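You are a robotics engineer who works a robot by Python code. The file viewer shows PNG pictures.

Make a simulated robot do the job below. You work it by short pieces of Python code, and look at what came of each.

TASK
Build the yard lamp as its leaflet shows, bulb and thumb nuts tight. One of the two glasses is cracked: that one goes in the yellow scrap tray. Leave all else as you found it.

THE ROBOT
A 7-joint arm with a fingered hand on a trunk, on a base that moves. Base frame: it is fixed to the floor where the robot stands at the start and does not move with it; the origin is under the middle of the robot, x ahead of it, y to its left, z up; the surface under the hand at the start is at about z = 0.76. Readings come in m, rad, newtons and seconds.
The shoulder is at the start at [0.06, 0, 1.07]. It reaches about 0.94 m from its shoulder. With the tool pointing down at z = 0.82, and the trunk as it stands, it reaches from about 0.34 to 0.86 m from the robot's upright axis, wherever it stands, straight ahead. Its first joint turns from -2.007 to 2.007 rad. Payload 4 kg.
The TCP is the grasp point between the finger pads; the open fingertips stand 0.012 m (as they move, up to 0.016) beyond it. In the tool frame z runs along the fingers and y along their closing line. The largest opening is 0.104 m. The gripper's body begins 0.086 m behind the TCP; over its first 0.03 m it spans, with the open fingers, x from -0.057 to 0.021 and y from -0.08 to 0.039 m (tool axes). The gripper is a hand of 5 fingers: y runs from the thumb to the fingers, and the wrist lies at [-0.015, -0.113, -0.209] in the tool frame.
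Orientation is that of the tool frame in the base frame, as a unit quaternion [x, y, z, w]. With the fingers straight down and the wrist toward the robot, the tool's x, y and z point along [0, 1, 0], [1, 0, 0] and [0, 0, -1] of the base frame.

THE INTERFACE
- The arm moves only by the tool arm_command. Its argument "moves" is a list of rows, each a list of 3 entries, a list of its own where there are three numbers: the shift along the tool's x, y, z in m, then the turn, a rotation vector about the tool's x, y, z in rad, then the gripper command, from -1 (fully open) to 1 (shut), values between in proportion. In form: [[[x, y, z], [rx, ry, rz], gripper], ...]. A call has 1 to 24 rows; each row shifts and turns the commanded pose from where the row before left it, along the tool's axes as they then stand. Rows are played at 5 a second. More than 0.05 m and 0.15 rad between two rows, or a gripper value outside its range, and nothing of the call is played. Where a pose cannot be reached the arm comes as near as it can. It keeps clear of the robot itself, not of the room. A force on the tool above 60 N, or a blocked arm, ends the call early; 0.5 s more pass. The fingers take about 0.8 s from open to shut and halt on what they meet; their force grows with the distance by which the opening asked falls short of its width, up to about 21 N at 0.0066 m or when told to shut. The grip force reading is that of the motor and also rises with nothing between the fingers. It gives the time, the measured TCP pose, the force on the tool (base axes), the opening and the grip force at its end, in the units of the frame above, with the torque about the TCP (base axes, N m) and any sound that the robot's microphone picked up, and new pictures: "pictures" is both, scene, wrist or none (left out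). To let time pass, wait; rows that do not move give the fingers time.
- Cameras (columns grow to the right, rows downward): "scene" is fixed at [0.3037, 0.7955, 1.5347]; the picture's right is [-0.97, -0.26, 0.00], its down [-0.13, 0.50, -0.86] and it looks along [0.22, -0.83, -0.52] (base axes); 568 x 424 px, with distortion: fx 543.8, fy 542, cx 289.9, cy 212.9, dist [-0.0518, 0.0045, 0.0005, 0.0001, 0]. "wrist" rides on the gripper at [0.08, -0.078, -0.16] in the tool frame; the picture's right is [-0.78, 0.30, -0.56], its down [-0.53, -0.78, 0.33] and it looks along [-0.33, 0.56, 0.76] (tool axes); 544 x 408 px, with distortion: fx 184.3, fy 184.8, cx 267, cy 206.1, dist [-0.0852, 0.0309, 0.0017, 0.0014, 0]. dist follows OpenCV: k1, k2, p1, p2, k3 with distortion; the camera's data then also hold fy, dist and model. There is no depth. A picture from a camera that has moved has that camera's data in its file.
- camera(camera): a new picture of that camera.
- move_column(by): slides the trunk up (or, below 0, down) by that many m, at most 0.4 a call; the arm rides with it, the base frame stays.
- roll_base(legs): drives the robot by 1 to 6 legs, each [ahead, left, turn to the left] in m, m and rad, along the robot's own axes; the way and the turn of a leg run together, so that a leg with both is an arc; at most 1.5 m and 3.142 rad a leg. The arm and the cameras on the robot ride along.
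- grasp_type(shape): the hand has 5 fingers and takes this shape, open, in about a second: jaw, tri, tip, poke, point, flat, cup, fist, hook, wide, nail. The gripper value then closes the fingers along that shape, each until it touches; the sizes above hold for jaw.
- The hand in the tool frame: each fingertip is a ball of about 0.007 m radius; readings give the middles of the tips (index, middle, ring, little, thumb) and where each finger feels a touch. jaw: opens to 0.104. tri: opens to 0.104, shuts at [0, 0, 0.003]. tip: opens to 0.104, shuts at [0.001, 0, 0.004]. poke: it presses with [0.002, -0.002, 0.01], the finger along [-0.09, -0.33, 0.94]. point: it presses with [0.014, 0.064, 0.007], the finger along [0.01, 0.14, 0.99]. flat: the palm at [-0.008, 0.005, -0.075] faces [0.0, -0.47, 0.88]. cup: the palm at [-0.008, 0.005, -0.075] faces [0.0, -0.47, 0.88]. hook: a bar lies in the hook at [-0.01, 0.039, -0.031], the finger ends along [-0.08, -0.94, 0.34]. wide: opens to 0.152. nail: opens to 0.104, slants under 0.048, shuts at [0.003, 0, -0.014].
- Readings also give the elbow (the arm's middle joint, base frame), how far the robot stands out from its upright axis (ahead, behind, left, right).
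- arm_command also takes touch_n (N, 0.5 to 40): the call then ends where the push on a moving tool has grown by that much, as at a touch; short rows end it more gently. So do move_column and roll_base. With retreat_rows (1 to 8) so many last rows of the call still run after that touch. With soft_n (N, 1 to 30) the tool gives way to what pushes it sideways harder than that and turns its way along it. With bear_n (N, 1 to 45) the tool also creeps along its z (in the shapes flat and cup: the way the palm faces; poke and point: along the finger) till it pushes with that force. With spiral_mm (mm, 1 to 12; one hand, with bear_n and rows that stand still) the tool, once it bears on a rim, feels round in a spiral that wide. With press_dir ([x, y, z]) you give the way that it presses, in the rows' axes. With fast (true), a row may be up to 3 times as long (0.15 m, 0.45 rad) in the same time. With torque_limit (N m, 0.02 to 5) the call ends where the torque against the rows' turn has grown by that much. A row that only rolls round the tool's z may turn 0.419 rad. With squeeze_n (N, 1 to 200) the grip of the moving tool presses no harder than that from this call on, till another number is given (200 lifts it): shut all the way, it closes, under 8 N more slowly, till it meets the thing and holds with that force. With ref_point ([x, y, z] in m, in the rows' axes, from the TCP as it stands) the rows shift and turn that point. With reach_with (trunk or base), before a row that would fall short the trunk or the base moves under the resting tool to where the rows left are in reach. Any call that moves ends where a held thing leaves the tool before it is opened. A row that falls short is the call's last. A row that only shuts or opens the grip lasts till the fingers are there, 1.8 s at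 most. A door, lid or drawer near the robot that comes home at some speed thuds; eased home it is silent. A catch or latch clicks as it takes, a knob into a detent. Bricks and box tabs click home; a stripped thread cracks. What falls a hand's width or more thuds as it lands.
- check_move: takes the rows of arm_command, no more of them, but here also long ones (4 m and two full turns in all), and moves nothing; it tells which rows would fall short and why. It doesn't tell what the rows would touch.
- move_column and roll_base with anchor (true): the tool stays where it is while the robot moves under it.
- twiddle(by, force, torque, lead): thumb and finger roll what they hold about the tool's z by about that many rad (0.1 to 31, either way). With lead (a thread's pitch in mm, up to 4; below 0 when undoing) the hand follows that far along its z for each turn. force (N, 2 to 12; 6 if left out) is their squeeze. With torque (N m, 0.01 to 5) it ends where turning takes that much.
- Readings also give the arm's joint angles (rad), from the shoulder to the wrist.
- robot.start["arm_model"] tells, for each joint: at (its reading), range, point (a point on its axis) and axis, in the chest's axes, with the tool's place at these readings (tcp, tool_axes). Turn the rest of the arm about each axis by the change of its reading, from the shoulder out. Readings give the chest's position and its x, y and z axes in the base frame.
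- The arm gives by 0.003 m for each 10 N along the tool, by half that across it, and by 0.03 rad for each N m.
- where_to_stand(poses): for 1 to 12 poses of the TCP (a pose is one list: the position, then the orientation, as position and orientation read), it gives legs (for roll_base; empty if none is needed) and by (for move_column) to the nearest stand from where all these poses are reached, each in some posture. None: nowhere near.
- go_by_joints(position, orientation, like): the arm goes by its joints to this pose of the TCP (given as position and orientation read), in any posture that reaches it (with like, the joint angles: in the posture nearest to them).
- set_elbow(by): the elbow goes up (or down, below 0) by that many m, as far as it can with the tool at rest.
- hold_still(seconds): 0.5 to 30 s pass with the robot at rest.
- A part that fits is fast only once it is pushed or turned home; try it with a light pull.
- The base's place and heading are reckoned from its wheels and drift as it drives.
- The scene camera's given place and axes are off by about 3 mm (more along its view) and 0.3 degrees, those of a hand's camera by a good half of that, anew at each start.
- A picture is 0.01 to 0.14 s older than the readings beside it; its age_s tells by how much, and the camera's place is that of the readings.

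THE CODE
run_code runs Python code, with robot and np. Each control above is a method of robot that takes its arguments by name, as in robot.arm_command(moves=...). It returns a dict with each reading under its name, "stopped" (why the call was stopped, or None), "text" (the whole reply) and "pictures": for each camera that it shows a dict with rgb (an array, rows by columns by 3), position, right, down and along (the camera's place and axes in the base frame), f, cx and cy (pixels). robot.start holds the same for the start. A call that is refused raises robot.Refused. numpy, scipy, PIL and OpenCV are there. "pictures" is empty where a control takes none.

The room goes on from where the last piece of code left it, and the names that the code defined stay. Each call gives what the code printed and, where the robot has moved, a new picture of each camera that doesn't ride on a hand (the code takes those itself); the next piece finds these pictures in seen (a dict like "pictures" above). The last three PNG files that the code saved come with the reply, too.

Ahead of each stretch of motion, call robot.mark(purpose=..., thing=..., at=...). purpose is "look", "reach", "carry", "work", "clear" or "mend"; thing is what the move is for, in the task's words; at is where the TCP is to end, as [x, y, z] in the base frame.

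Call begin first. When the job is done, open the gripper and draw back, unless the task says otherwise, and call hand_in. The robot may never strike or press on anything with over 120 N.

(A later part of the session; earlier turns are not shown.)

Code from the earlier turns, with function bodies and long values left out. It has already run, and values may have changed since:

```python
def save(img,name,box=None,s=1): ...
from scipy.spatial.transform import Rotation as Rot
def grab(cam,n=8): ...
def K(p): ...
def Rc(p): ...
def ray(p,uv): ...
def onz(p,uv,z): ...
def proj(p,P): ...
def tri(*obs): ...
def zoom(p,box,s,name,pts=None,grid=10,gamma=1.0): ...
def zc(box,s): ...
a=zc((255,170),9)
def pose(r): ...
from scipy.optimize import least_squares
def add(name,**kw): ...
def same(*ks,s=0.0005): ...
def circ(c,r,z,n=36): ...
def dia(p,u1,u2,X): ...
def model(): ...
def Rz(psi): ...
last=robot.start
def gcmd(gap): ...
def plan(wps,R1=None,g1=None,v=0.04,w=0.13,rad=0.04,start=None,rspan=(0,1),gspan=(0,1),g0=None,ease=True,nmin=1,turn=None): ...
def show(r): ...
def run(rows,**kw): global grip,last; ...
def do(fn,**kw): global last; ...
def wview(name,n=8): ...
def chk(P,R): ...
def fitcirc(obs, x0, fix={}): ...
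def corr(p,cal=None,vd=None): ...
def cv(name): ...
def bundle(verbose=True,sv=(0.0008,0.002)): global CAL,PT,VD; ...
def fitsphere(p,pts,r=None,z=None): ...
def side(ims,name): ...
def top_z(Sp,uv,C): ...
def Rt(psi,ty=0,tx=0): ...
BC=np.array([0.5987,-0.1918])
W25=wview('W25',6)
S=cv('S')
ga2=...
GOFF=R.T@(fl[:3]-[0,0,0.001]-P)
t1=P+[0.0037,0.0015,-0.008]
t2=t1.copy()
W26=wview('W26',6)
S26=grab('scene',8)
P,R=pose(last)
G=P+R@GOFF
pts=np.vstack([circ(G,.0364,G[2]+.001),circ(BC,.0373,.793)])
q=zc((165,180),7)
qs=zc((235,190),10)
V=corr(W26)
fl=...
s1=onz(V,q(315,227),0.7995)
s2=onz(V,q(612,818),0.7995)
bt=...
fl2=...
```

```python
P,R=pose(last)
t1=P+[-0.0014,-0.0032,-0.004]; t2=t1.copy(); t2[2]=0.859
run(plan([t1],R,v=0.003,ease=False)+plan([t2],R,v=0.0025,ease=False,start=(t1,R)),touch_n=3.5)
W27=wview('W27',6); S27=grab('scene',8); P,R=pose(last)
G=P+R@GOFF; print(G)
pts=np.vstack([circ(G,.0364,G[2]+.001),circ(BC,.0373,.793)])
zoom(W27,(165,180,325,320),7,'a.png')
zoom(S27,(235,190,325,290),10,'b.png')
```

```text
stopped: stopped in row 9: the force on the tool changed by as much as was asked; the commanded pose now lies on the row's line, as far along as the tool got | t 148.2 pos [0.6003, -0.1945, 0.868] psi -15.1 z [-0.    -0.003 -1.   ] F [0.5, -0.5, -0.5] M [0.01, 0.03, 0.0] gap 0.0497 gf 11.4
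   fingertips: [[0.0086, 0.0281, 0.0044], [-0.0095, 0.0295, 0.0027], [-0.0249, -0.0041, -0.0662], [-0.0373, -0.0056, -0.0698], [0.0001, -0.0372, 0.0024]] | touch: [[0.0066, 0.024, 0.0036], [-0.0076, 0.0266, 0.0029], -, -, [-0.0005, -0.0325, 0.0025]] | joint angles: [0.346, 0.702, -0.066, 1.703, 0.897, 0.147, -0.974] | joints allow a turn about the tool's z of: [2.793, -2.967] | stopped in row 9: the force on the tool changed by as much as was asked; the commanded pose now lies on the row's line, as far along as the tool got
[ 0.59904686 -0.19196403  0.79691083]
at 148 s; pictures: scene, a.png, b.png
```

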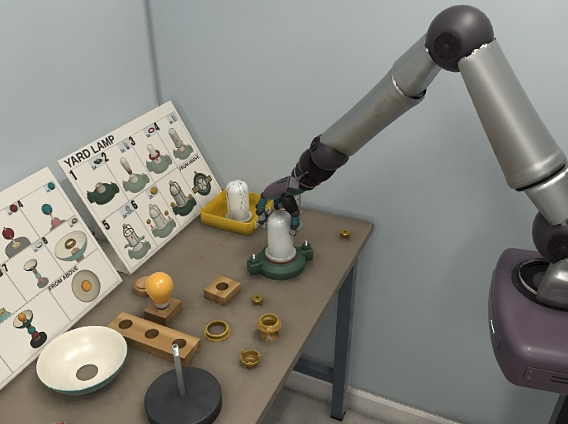

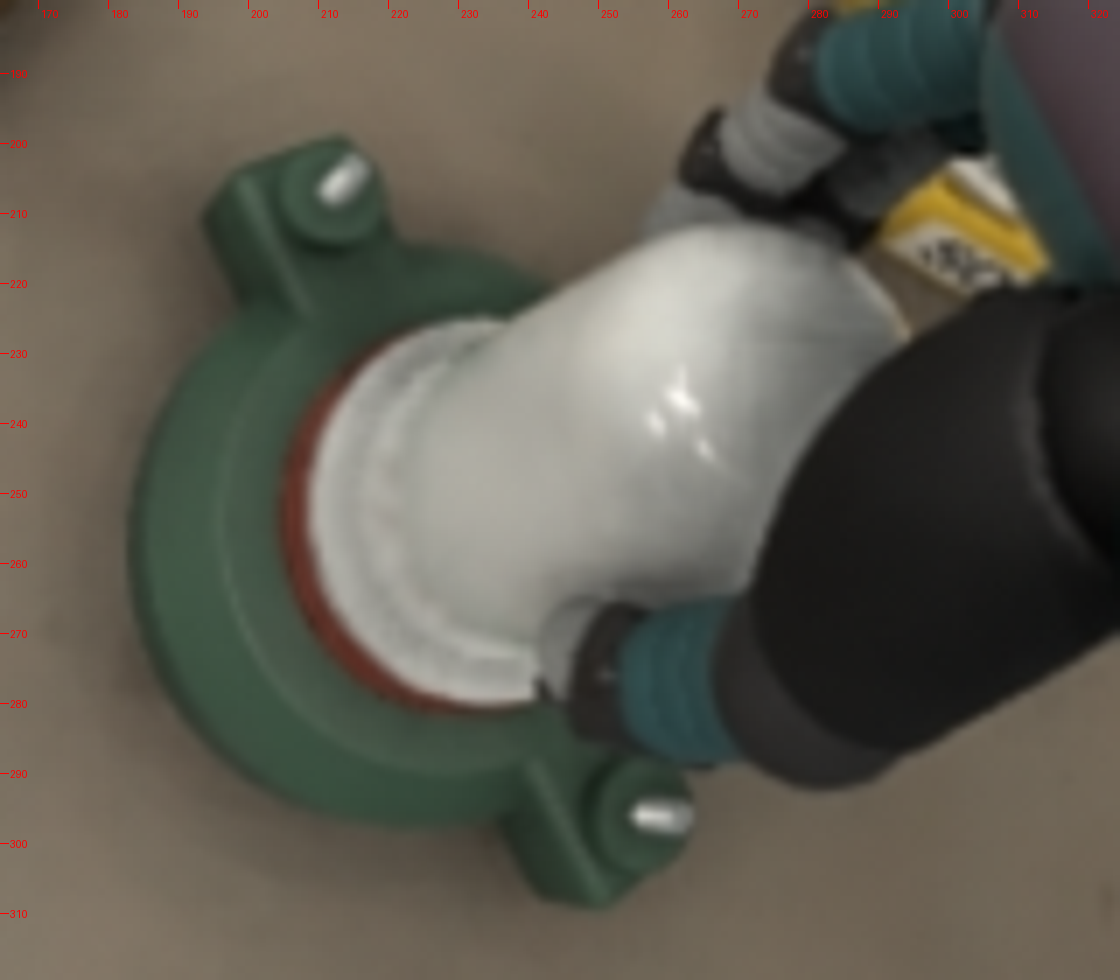

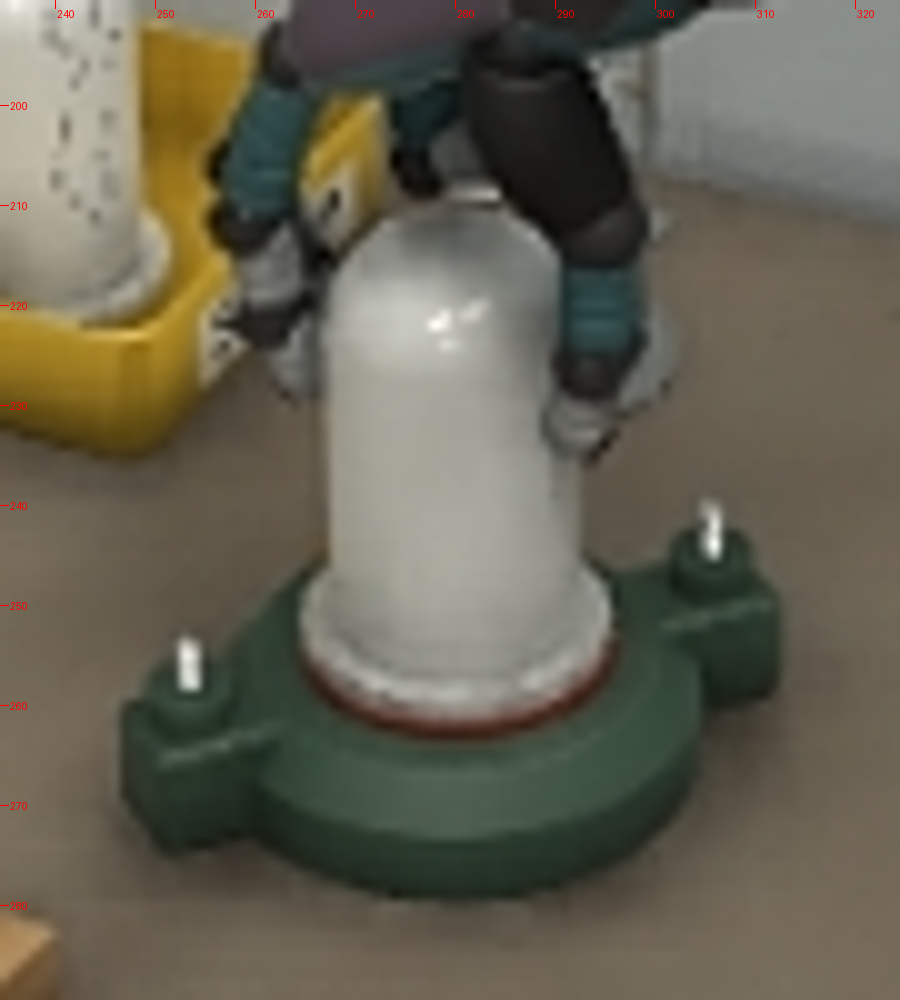

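```python
V=corr(W27)
s1=onz(V,q(331,194),0.7995); s2=onz(V,q(645,816),0.7995); mid=(s1+s2)/2; print(s1,s2,mid)
for z in (0.794,0.797):
    fl=fitcirc([(V,[q(308,500),q(325,420),q(375,355),q(430,324),q(480,317),q(320,580),q(362,650),q(425,695),q(490,704)])],[.596,-.195,z,.0364],{2:z})
    fl2=fitcirc([(S,[qs(299,620),qs(325,680),qs(390,713),qs(455,720),qs(530,707),qs(590,670),qs(612,618),qs(595,578),qs(315,580)])],[.596,-.195,z,.0364],{2:z})
    print(fl[:2]-mid[:2],fl2[:2]-ga2[:2])
```

```text
[ 0.64889131 -0.14940413  0.7995    ] [ 0.54707625 -0.23285158  0.7995    ] [ 0.59798378 -0.19112785  0.7995    ]
[ 0.5998 -0.1956  0.794   0.0371] rms px 0.13
[ 0.6007 -0.1952  0.794   0.0372] rms px 0.19
[ 0.00184279 -0.00445495] [ 0.00203175 -0.00495294]
[ 0.5991 -0.1943  0.797   0.0367] rms px 0.13
[ 0.5996 -0.1912  0.797   0.0371] rms px 0.19
[ 0.00114838 -0.00316369] [ 0.00083917 -0.00092845]
at 148 s; pictures: none, as the robot has not moved
```

```python
P,R=pose(last)
t0=P+[0,0,0.002]; t1=P+[-0.001,0.003,0.002]; t2=t1.copy(); t2[2]=0.862
run(plan([t0],R,v=0.003,ease=False)+plan([t1],R,v=0.002,ease=False,start=(t0,R))+plan([t2],R,v=0.0015,ease=False,start=(t1,R)),touch_n=4)
W28=wview('W28',6); S28=grab('scene',8); P,R=pose(last)
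zoom(W28,(165,180,325,320),7,'a.png')
zoom(S28,(235,190,325,290),10,'b.png')
```

```text
stopped: stopped in row 8: the force on the tool changed by as much as was asked; the commanded pose now lies on the row's line, as far along as the tool got | t 150.3 pos [0.5985, -0.1906, 0.8682] psi -15.1 z [-0.    -0.003 -1.   ] F [0.8, 0.6, 0.2] M [0.01, 0.0, 0.02] gap 0.0497 gf 11.2
   fingertips: [[0.0086, 0.0281, 0.0044], [-0.0095, 0.0295, 0.0027], [-0.0249, -0.0041, -0.0662], [-0.0373, -0.0056, -0.0698], [0.0001, -0.0372, 0.0024]] | touch: [[0.0067, 0.025, 0.0033], [-0.0084, 0.0251, 0.0034], -, -, [-0.0003, -0.0325, 0.0029]] | joint angles: [0.346, 0.7, -0.063, 1.709, 0.894, 0.141, -0.972] | joints allow a turn about the tool's z of: [2.793, -2.967] | stopped in row 8: the force on the tool changed by as much as was asked; the commanded pose now lies on the row's line, as far along as the tool got
at 150 s; pictures: scene, a.png, b.png
```

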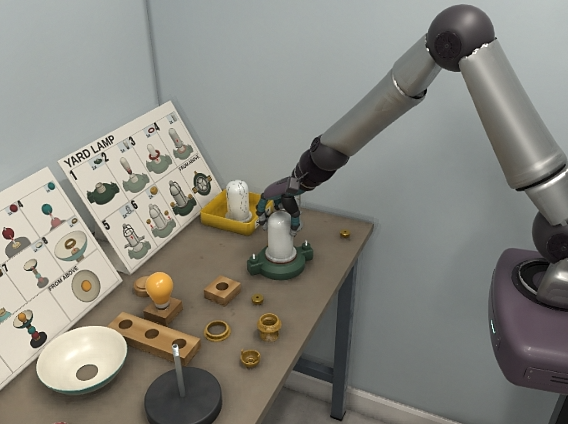

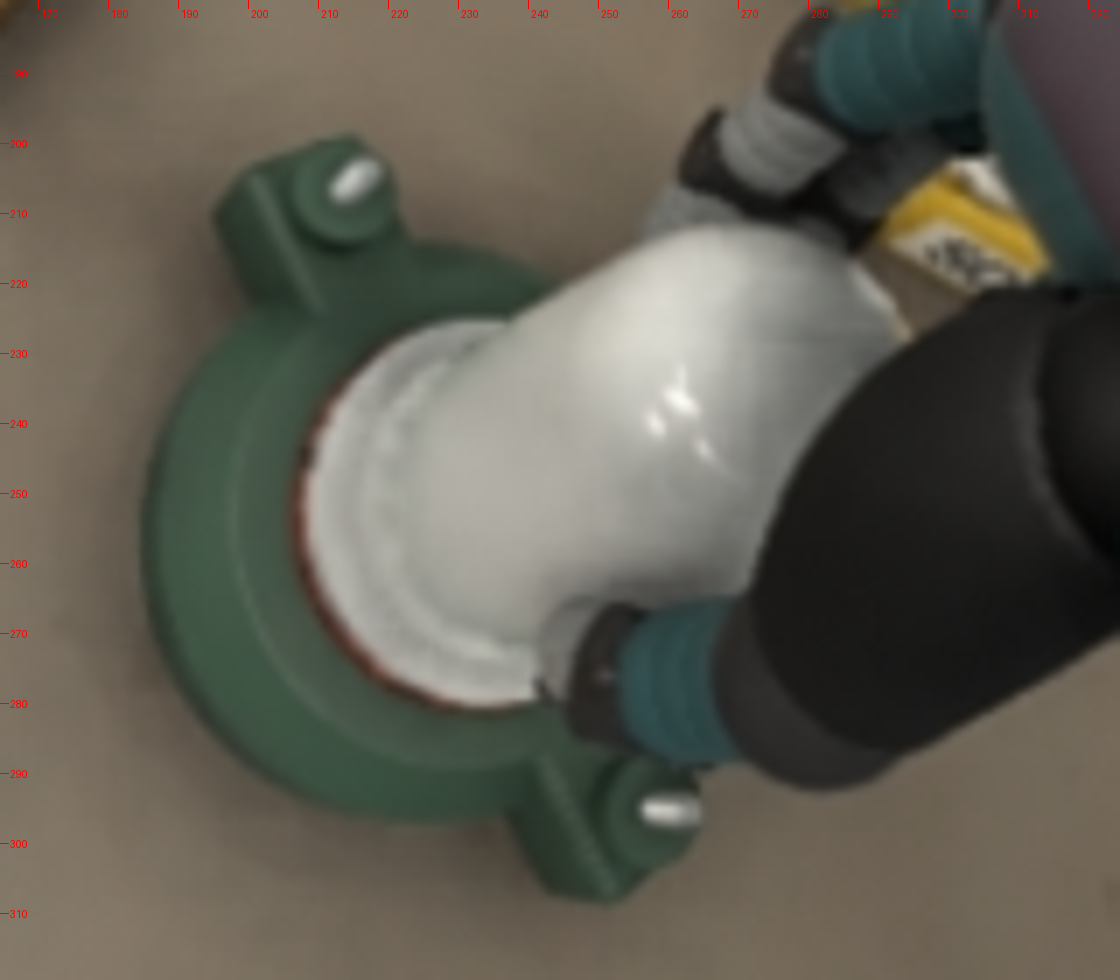

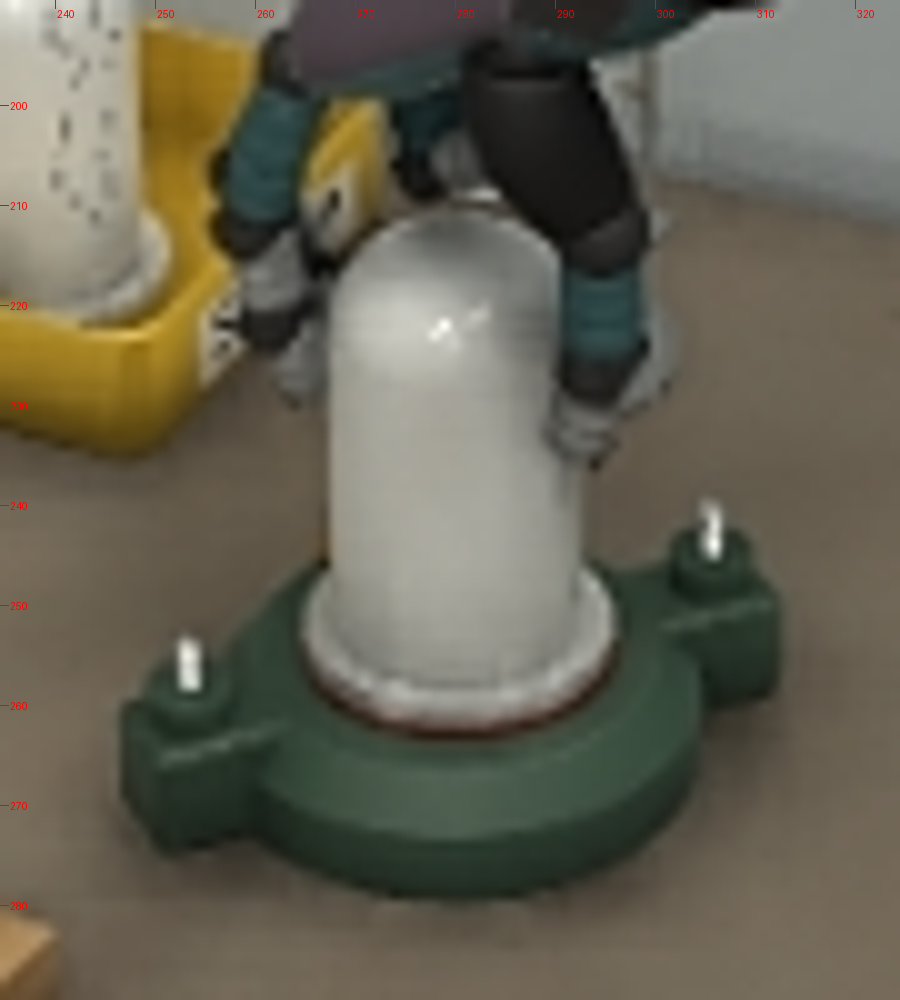

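```python
CG=(PT['cagehole1']+PT['cagehole2'])[:2]/2; print(CG,np.degrees(np.arctan2(*(PT['cagehole1']-PT['cagehole2'])[1::-1])))
P,R=pose(last)
robot.mark(purpose='clear',thing='whole glass',at=[P[0],P[1],0.92])
run([[[0,0,0.0005],[0,0,0],gcmd(0.06)],[[0,0,0],[0,0,0],gcmd(0.078)],[[0,0,0],[0,0,0],gcmd(0.078)]])
robot.mark(purpose='reach',thing='cage',at=[*CG,0.881])
RC=Rz(0)
run(plan([[P[0],P[1],0.928],[CG[0],CG[1],0.928],[CG[0],CG[1],0.903]],RC,g1=gcmd(0.044),v=0.035,rad=0.022,rspan=(0.2,0.85),gspan=(0.3,0.9)))
W29=wview('W29',8); S29=grab('scene',8); P,R=pose(last)
tips=P+np.array(last['fingertips'])@R.T
zoom(W29,(150,170,330,320),6,'a.png',pts=proj(corr(W29),np.vstack([circ(CG,.011,.883,16),PT['cagehole1'],PT['cagehole2']])))
zoom(S29,(235,130,335,285),7,'b.png')
```

```text
[ 0.63163073 -0.36364046] 80.12327139725208
stopped: None | t 152.2 pos [0.5991, -0.1906, 0.8675] psi -15.1 z [-0.    -0.003 -1.   ] F [0.0, 0.7, -0.3] M [-0.01, 0.01, -0.02] gap 0.0774 gf 0.0
   mean force: [0.16, 0.19, -0.12] | fingertips: [[0.0086, 0.0471, 0.0038], [-0.0087, 0.0453, 0.0037], [-0.0254, -0.0071, -0.0551], [-0.0362, -0.0078, -0.0629], [-0.0014, -0.0473, 0.0034]] | joint angles: [0.349, 0.7, -0.056, 1.712, 0.895, 0.136, -0.976] | joints allow a turn about the tool's z of: [2.793, -2.967]
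stopped: None | t 154.9 pos [0.6334, -0.3641, 0.9022] psi 0.0 z [-0.001  0.001 -1.   ] F [-0.3, 0.5, -0.2] M [0.03, -0.01, -0.02] gap 0.0434 gf 0.0
   fingertips: [[0.0089, 0.0293, 0.0037], [-0.0086, 0.0285, 0.0036], [-0.0247, -0.0076, -0.055], [-0.0362, -0.0078, -0.0629], [-0.0001, -0.0297, 0.0022]] | joint angles: [0.623, 0.948, -0.126, 1.107, 0.794, 0.714, -1.19] | joints allow a turn about the tool's z of: [2.269, -0.873]
at 155 s; pictures: scene, a.png, b.png
```

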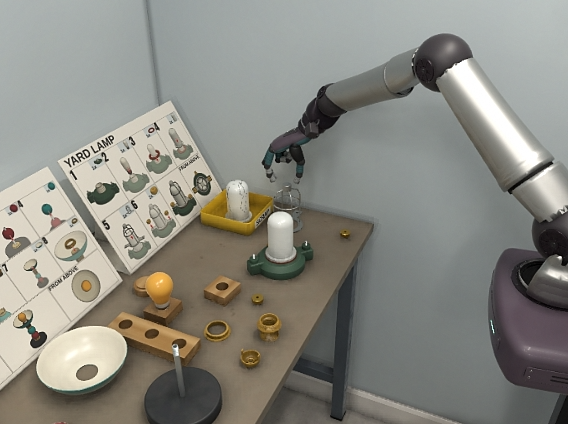

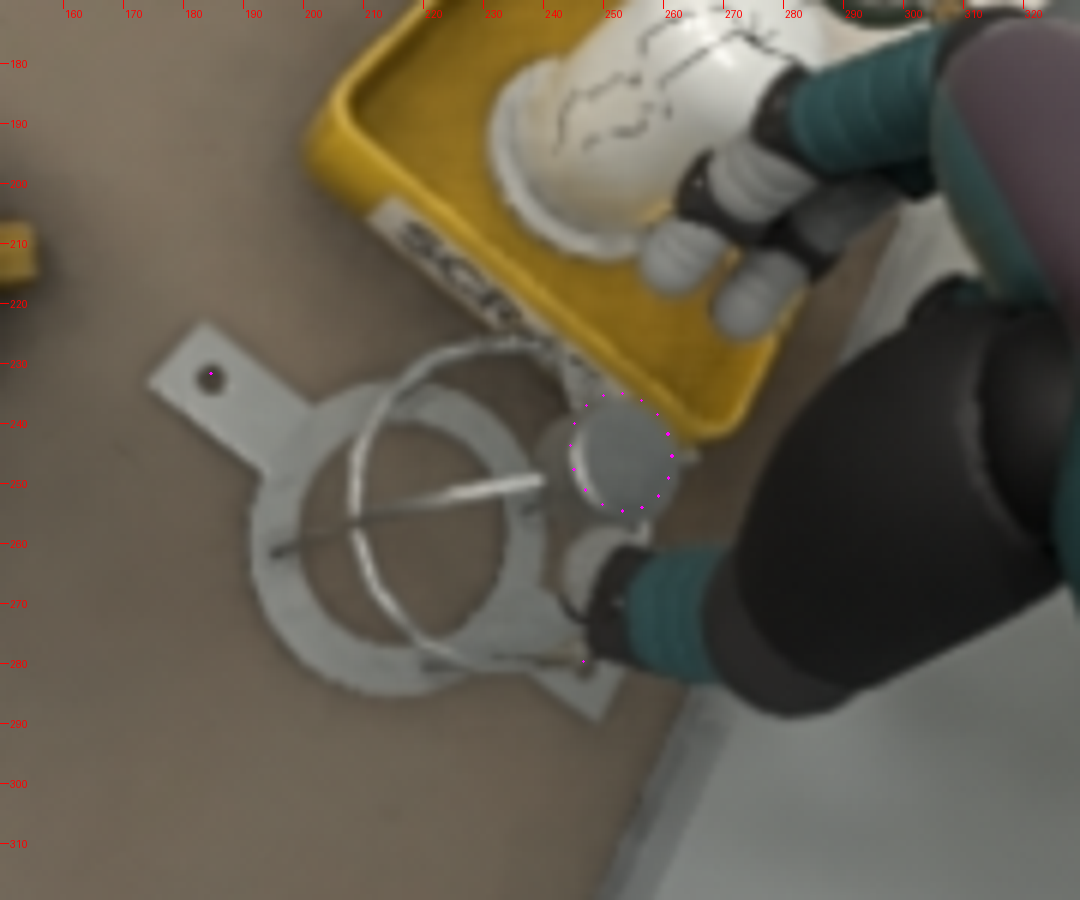

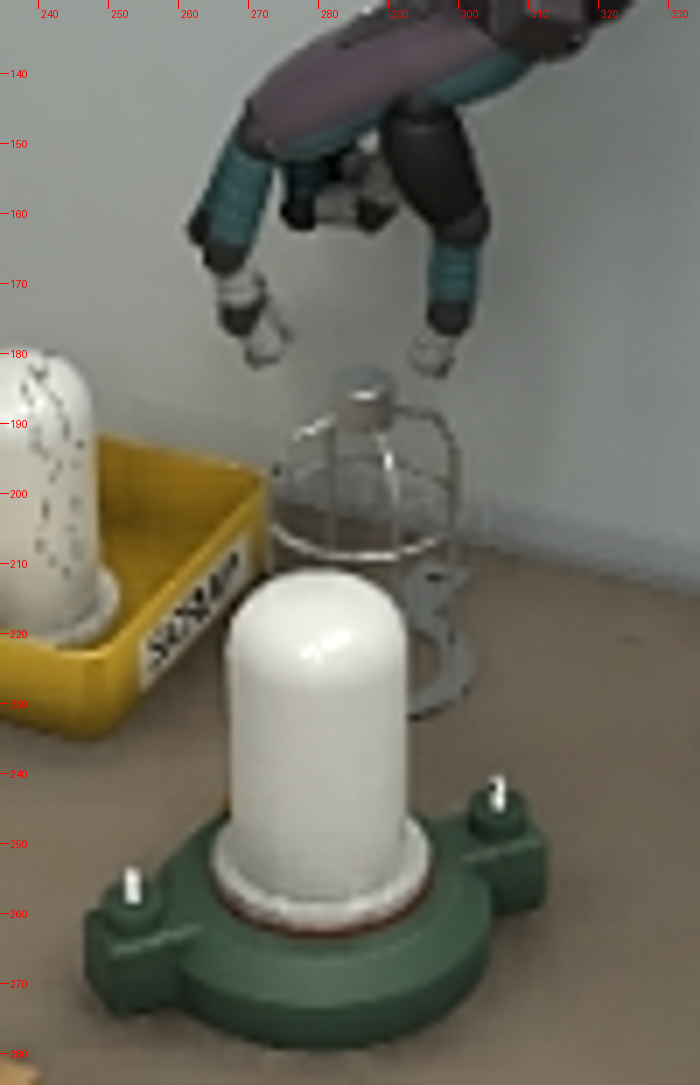

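```python
q=zc((150,170),6); V=corr(W29)
ro=fitcirc([(V,[q(251,535),q(265,610),q(320,675),q(395,696),q(345,387),q(420,381),q(490,412),q(543,500)])],[.63,-.363,.764,.041],{2:.764})
ri=fitcirc([(V,[q(300,530),q(320,460),q(380,422),q(450,432),q(497,490),q(506,545),q(485,610),q(400,646),q(325,607)])],[.63,-.363,.764,.031],{2:.764})
h1=onz(V,q(210,379),0.764); h2=onz(V,q(583,664),0.764); print(h1,h2,(h1+h2)/2,np.linalg.norm(h1-h2),np.degrees(np.arctan2(*(h1-h2)[1::-1])))
print(tri((V,q(627,456)),(cv('S'),a(287,131))))
def z_on_axis(p,uv,C):
    o,dv=ray(p,uv); t=((np.r_[C[:2],0]-o)[:2]@dv[:2])/(dv[:2]@dv[:2]); return o+t*dv
print(z_on_axis(V,q(627,456),ri), 'wire roots',[ (onz(V,q(*u),0.764)-ri[:3]).round(4) for u in [(275,553),(425,667),(533,510)]])
print('wire at knob',z_on_axis(V,q(543,481),ri[:2]+0.011*np.array([-.75,.66])))
```

```text
[ 0.6307 -0.3649  0.764   0.042 ] rms px 0.21
[ 0.6309 -0.3647  0.764   0.0298] rms px 0.4
[ 0.64142593 -0.2995543   0.764     ] [ 0.61960242 -0.42820562  0.764     ] [ 0.63051418 -0.36387996  0.764     ] 0.13048917805230678 80.37239461509716
(array([ 0.6321, -0.3656,  0.8815]), [0.0002, 0.0002])
[ 0.63099656 -0.36458939  0.88357516] wire roots [array([-0.0206,  0.029 ,  0.    ]), array([-0.0299, -0.0201,  0.    ]), array([ 0.0214, -0.0316,  0.    ])]
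wire at knob [ 0.62391357 -0.35622292  0.86952833]
at 155 s; pictures: none, as the robot has not moved
```

```python
CG=np.array([0.6308,-0.3646])
tgt=np.r_[CG,0.8803]
run(plan([tgt],RC,g1=gcmd(0.034),v=0.009)); 
W30=wview('W30',4); S30=grab('scene',8); P,R=pose(last)
tips=P+np.array(last['fingertips'])@R.T; print(tips.round(4))
zoom(W30,(220,190,310,290),8,'a.png',pts=proj(corr(W30),np.vstack([circ(CG,.011,.883,16)])))
zoom(S30,(260,160,315,215),14,'b.png')
```

```text
stopped: None | t 156.3 pos [0.6286, -0.3659, 0.88] psi 0.0 z [-0.001  0.001 -1.   ] F [0.3, 0.4, -0.4] M [-0.01, 0.01, -0.01] gap 0.0342 gf 0.1
   fingertips: [[0.0082, 0.0239, 0.0042], [-0.0091, 0.0239, 0.0039], [-0.0247, -0.0076, -0.055], [-0.0362, -0.0078, -0.0629], [0.0001, -0.024, 0.0026]] | joint angles: [0.642, 0.972, -0.099, 1.127, 0.812, 0.674, -1.234] | joints allow a turn about the tool's z of: [2.269, -0.873]
[[ 0.6525 -0.3577  0.8758]
 [ 0.6525 -0.375   0.8761]
 [ 0.6211 -0.3907  0.935 ]
 [ 0.6209 -0.4022  0.9429]
 [ 0.6046 -0.3658  0.8774]]
at 156 s; pictures: scene, a.png, b.png
```

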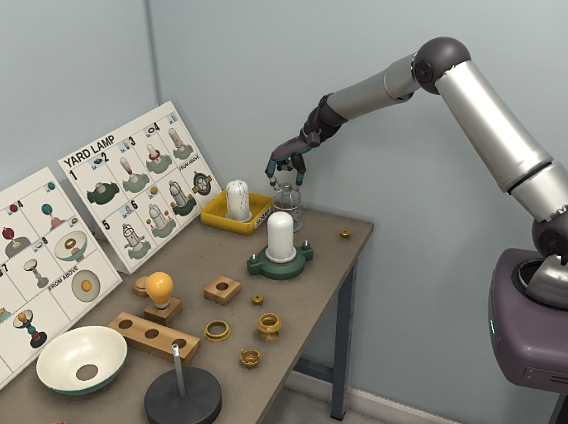

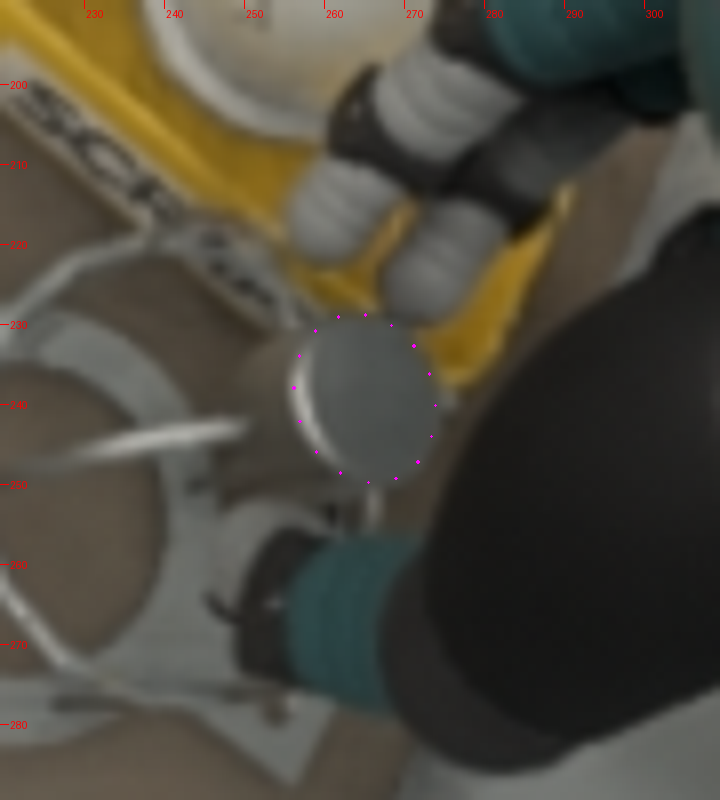

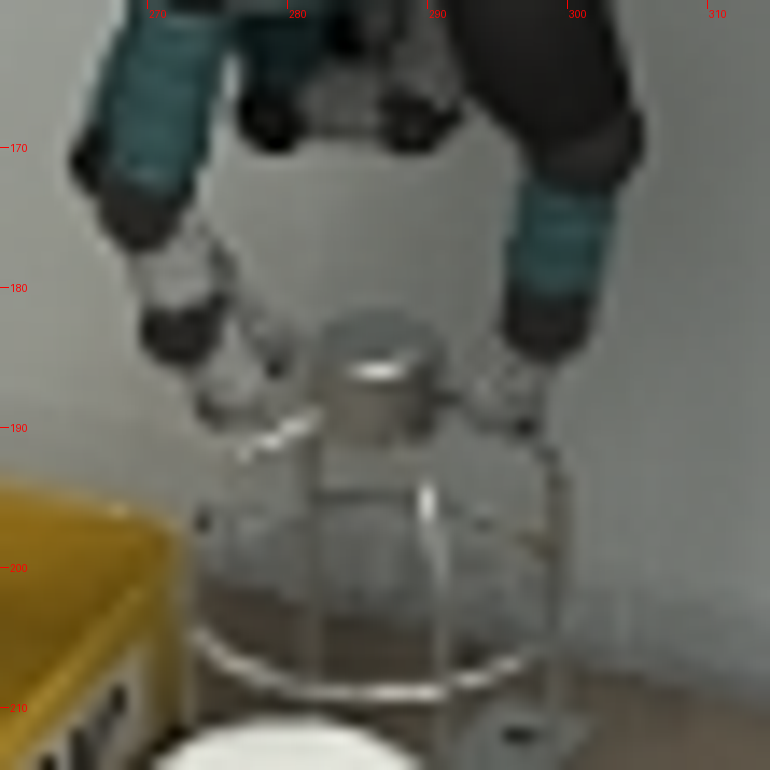

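```python
run([[[0.001,0.0015,-0.0005],[0,0,0],gcmd(0.03)],[[0,0,0],[0,0,0],1.0],[[0,0,0],[0,0,0],1.0]],squeeze_n=12)
W31=wview('W31',6); S31=grab('scene',8); P,R=pose(last)
zoom(W31,(160,190,310,310),7,'a.png',pts=proj(corr(W31),np.vstack([circ(CG,.011,.883,16),circ(CG,.042,.764),h1,h2])))
zoom(S31,(260,160,315,225),14,'b.png')
```

```text
stopped: None | t 158.3 pos [0.6308, -0.3627, 0.8816] psi -0.0 z [ 0.001  0.001 -1.   ] F [-1.2, -0.2, 2.6] M [0.06, -0.07, -0.05] gap 0.0152 gf 12.0
   mean force: [0.41, 0.13, 1.85] | fingertips: [[0.0091, 0.0073, 0.0035], [-0.0091, 0.0127, 0.0032], [-0.0252, -0.0077, -0.0573], [-0.0365, -0.0083, -0.0641], [-0.0002, -0.019, 0.0033]] | touch: [[0.006, 0.0096, 0.0107], [-0.0077, 0.0079, 0.0032], -, -, [-0.0024, -0.0157, 0.0029]] | joint angles: [0.639, 0.974, -0.101, 1.122, 0.81, 0.675, -1.227] | joints allow a turn about the tool's z of: [2.269, -0.873]
at 158 s; pictures: scene, a.png, b.png
```

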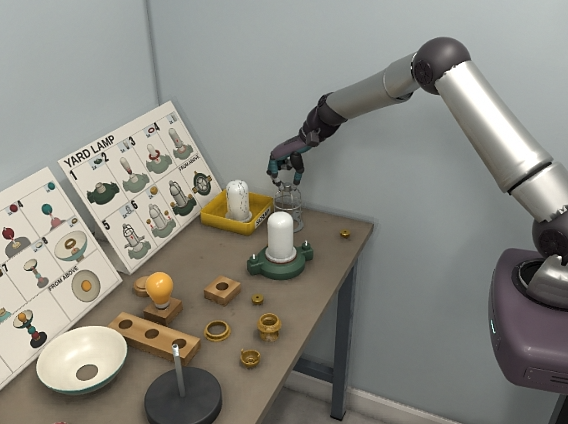

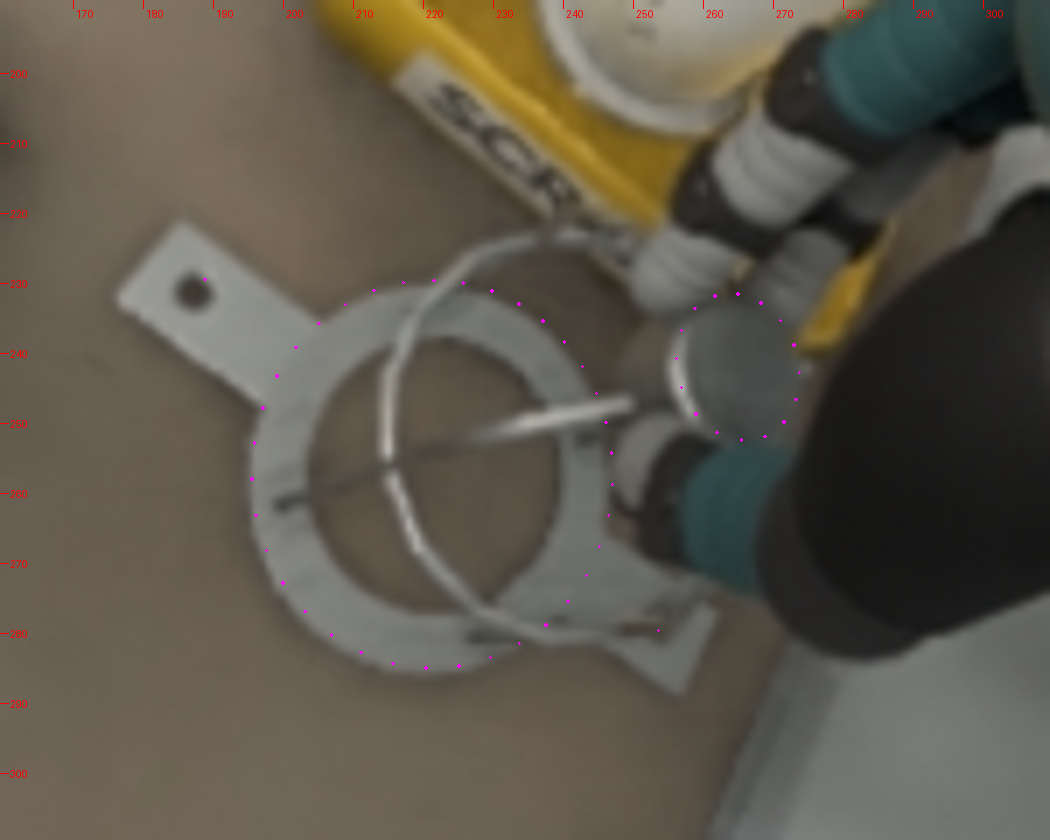

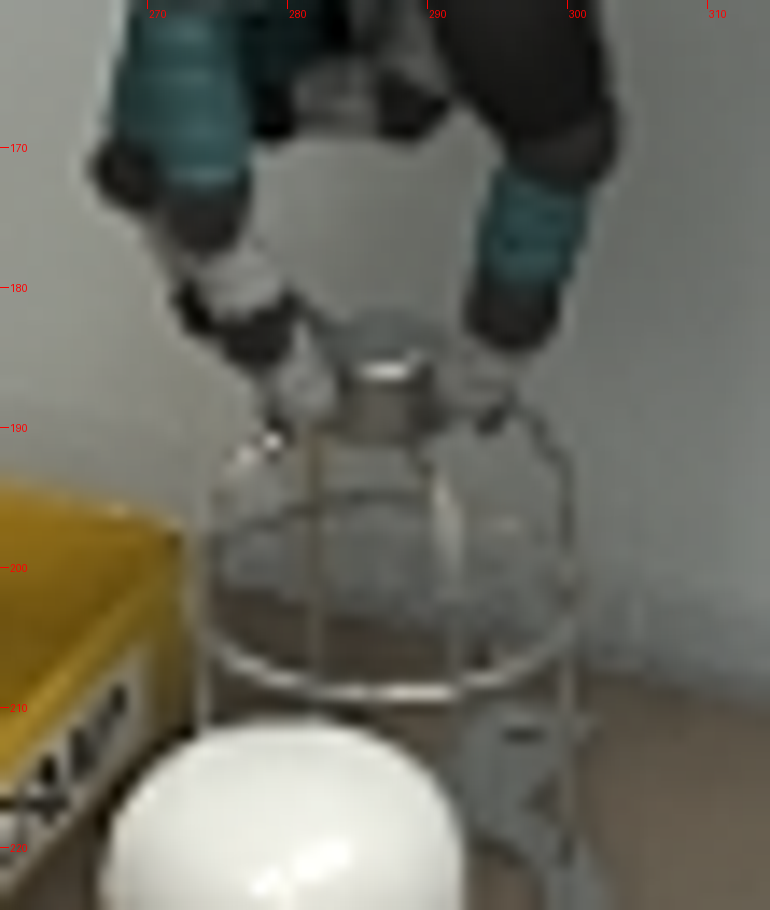

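```python
robot.mark(purpose='carry',thing='cage',at=[*BC,0.918])
P,R=pose(last)
run(plan([P+[0,0,0.03]],R,v=0.01,ease=False))
W32=wview('W32',6); S32=grab('scene',8); P,R=pose(last)
zoom(W32,(160,190,310,310),7,'a.png')
zoom(S32,(260,150,315,225),14,'b.png')
```

```text
stopped: None | t 159.6 pos [0.6306, -0.3631, 0.9117] psi 0.0 z [-0.001  0.001 -1.   ] F [-0.4, -0.5, -1.7] M [-0.03, -0.01, 0.01] gap 0.0129 gf 11.7
   fingertips: [[0.01, 0.0045, 0.0039], [-0.0085, 0.0126, 0.0041], [-0.0252, -0.0048, -0.065], [-0.0377, -0.005, -0.0702], [0.0004, -0.0193, 0.0026]] | touch: [[0.0062, 0.0031, 0.0046], [-0.0071, 0.0092, 0.0033], -, -, [-0.0026, -0.014, 0.0024]] | joint angles: [0.627, 0.927, -0.122, 1.114, 0.78, 0.723, -1.178] | joints allow a turn about the tool's z of: [2.269, -0.873]
at 160 s; pictures: scene, a.png, b.png
```

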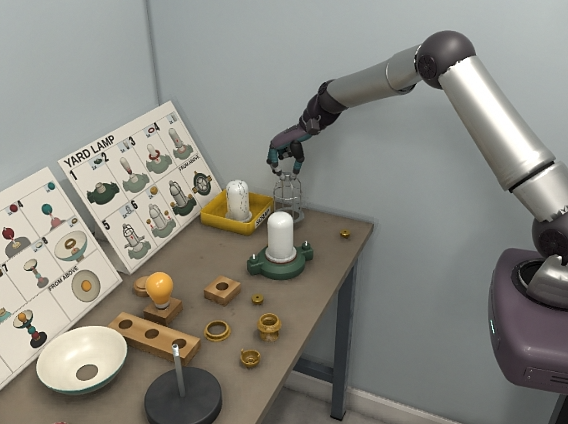

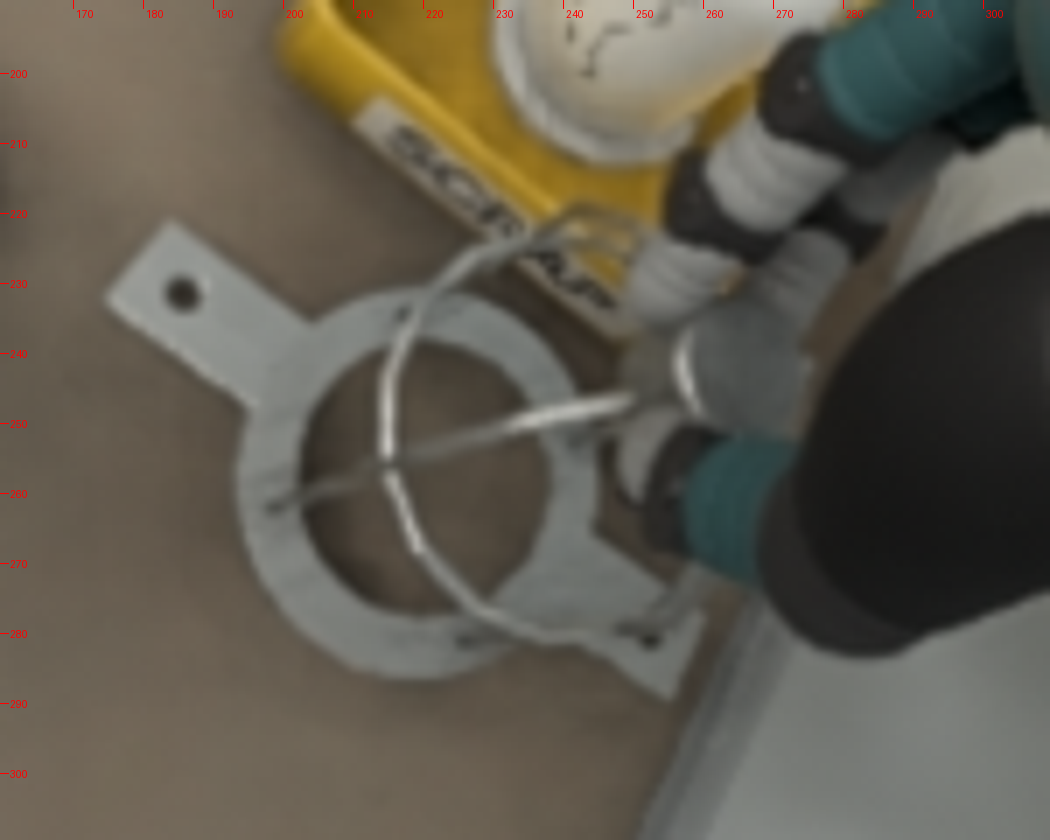

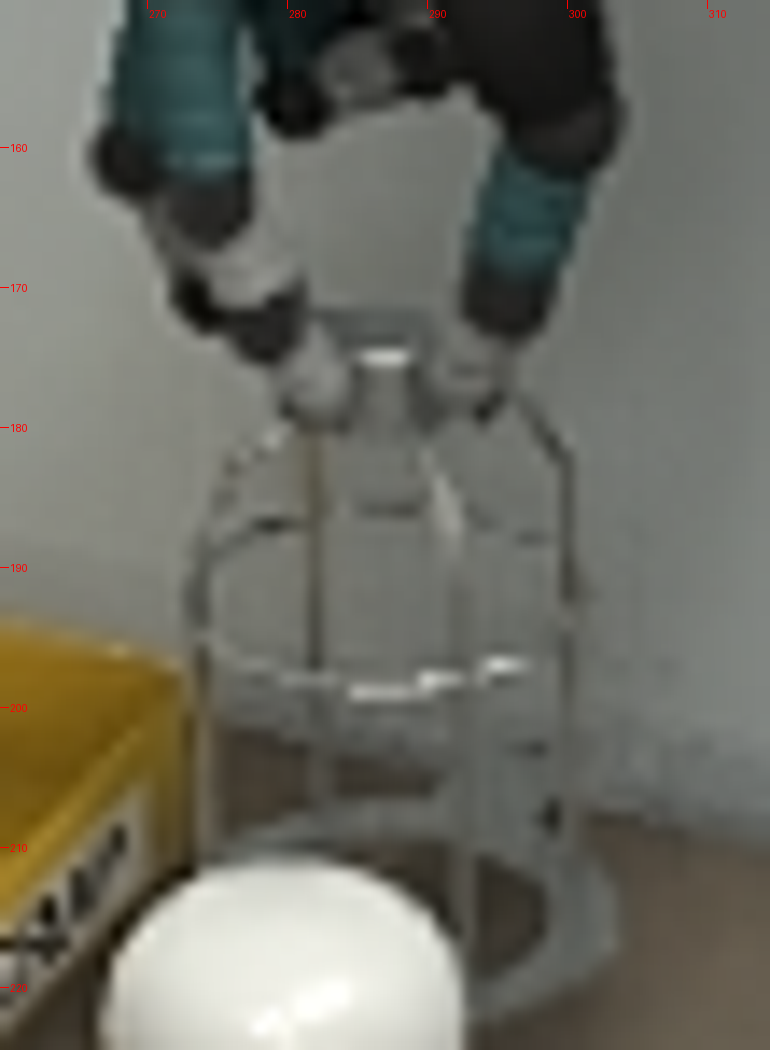

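```python
q=zc((150,170),6); V=corr(W29); ang=np.radians(80.3); C0=np.r_[0.6307,-0.3645,0.764]; R0c=Rot.from_euler('z',ang).as_matrix()
for nm,u in dict(a=(205,320),b=(147,383),c=(598,722),h1=(210,379),h2=(583,664)).items(): print(nm,(R0c.T@(onz(V,q(*u),0.764)-C0)).round(4))
CM=dict(h1=[0.0658,0,0],h2=[-0.0658,0,0],a=[0.078,-0.012,0],b=[0.078,0.012,0],c=[-0.078,0.012,0],knob=[0,0,0.119])
def fitcage(obs,circs,X0,R0,prior=(0.004,0.03)):
    def res(x):
        Rm=Rot.from_rotvec(x[3:]).as_matrix()@R0; X=X0+x[:3]; out=[]
        for p,k,uv in obs: out+=list((proj(p,X+Rm@np.array(CM[k]))[0]-uv)/0.35)
        for p,r,L in circs:
            for uv in L:
                o,dv=ray(p,uv); n=Rm[:,2]; t=((X-o)@n)/(dv@n); out.append((np.linalg.norm(o+t*dv-X)-r)/t*p['f']/0.45)
        return np.r_[out,x[:3]/prior[0],x[3:]/prior[1]]
    s=least_squares(res,np.zeros(6),x_scale=.001,loss='soft_l1'); Rm=Rot.from_rotvec(s.x[3:]).as_matrix()@R0; X=X0+s.x[:3]
    print('X',X.round(4),'yaw %.1f'%np.degrees(np.arctan2(Rm[1,0],Rm[0,0])),'up',Rm[:,2].round(3),'res',s.fun.round(1)); return X,Rm
q=zc((160,190),7); V=corr(W32); P,R=pose(last)
Xc,Rcg=fitcage([(V,'h1',q(183,294)),(V,'h2',q(650,638)),(V,'a',q(171,218)),(V,'b',q(104,298)),(V,'c',q(672,701)),(V,'knob',q(742,366))],
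 [(V,0.042,[q(236,480),q(258,580),q(330,658),q(415,682),q(360,295),q(430,286),q(530,325),q(597,480)]),(V,0.0298,[q(300,470),q(325,385),q(460,343),q(530,405),q(552,490),q(530,565),q(420,617),q(335,575)])],C0+[0,0,0.03],R0c)
CX=R.T@(Xc-P); CRm=R.T@Rcg; print(CX)
```

```text
a [ 0.0769 -0.0109  0.    ]
b [0.0769 0.0109 0.    ]
c [-0.0772  0.0108  0.    ]
h1 [0.0658 0.0004 0.    ]
h2 [-0.0647  0.0002  0.    ]
X [ 0.6272 -0.3623  0.7931] yaw 82.4 up [ 0.028 -0.021  0.999] res [ 0.2 -0.7  1.4 -2.2  0.5 -2.  -3.3  1.3 -0.5  2.7 -0.1  0.1  0.2  0.6
  0.9  0.9  0.6  0.5  1.3 -0.5 -1.   1.   0.7 -0.8  0.   1.3 -0.  -0.5
 -0.9  0.6 -0.2  0.7  0.9  1.2]
[ 0.00068199 -0.00327872  0.11861602]
at 160 s; pictures: none, as the robot has not moved
```

```python
CM.update(h1=[0.0655,0,0],h2=[-0.0655,0,0],a=[0.077,-0.0109,0],b=[0.077,0.0109,0],c=[-0.077,0.0109,0],d=[-0.077,-0.0109,0])
Xc,Rcg=fitcage([(V,'h1',q(183,294)),(V,'h2',q(650,638)),(V,'a',q(171,218)),(V,'b',q(104,298)),(V,'c',q(672,701)),(V,'knob',q(742,366))],
 [(V,0.042,[q(236,480),q(258,580),q(330,658),q(415,682),q(360,295),q(430,286),q(530,325),q(597,480)]),(V,0.0298,[q(300,470),q(325,385),q(460,343),q(530,405),q(552,490),q(530,565),q(420,617),q(335,575)])],C0+[0,0,0.03],R0c)
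CX=R.T@(Xc-P); CRm=R.T@Rcg; print(CX)
BC=np.array([0.5982,-0.1910]); YAW=39.3
Rdes=Rot.from_euler('z',YAW,degrees=True).as_matrix()
RP=Rdes@CRm.T
tgt=np.r_[BC,0.906]-RP@CX; print(tgt,RP[:,2],np.degrees(np.arctan2(RP[1,1],RP[0,1])))
rows=plan([[P[0],P[1],1.04],[tgt[0],tgt[1],1.04],tgt],RP,v=0.028,w=0.09,rad=0.03,rspan=(0.25,0.9))
ck=robot.check_move(moves=rows)['text']; print(len(rows),ck)
```

```text
X [ 0.6268 -0.3619  0.7943] yaw 82.2 up [ 0.026 -0.019  0.999] res [ 0.3 -0.9  1.3 -1.9  0.4  0.1 -0.7  0.2 -0.7  0.7 -0.   0.  -0.2  0.2
  0.5  0.6  0.3  0.3  1.  -0.8 -1.3  0.8  0.6 -1.  -0.2  1.2 -0.2 -0.7
 -1.   0.7  0.1  0.7  0.9  1.1]
[ 0.0010767  -0.00364203  0.11736685]
[ 0.59945547 -0.19075652  1.02342132] [ 0.00577577 -0.0299111  -0.99953588] -42.91071841699857
15 every row is in reach
fingertips at the last pose, as now bent (base frame): [[0.61, -0.187, 1.019], [0.603, -0.206, 1.019], [0.578, -0.203, 1.088], [0.57, -0.212, 1.093], [0.585, -0.178, 1.019]]
at 160 s; pictures: scene
```

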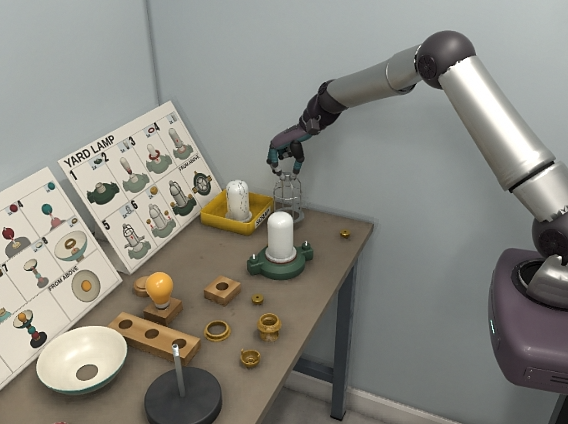

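```python
run(rows)
W33=wview('W33',6); S33=grab('scene',8); P,R=pose(last)
def cagepts(X,Rm):
    return np.vstack([X+circ([0,0],.042,0)@Rm.T,X+circ([0,0],.0298,0)@Rm.T,[X+Rm@np.array(v) for v in CM.values()]])
pts=cagepts(P+R@CX,R@CRm); print(P+R@CX)
zoom(W33,(150,190,300,320),7,'a.png',pts=proj(corr(W33),pts))
zoom(S33,(235,150,325,285),8,'b.png',pts=proj(cv('S'),pts))
```

```text
stopped: None | t 163.9 pos [0.599, -0.1901, 1.0233] psi -42.5 z [ 0.011 -0.035 -0.999] F [0.4, -0.2, -1.9] M [-0.02, 0.0, -0.01] gap 0.0126 gf 12.3
   fingertips: [[0.0091, 0.0064, 0.004], [-0.0098, 0.0125, 0.0036], [-0.0248, -0.0028, -0.0659], [-0.0377, -0.005, -0.0702], [0.0004, -0.0193, 0.0026]] | touch: [[0.0048, 0.003, 0.0042], [-0.0079, 0.0093, 0.0034], -, -, [-0.002, -0.0137, 0.0036]] | joint angles: [-0.372, 0.574, -0.883, 1.618, 0.286, 0.511, 0.25] | joints allow a turn about the tool's z of: [1.92, -2.618]
[ 0.59831663 -0.19090399  0.90587646]
at 164 s; pictures: scene, a.png, b.png
```

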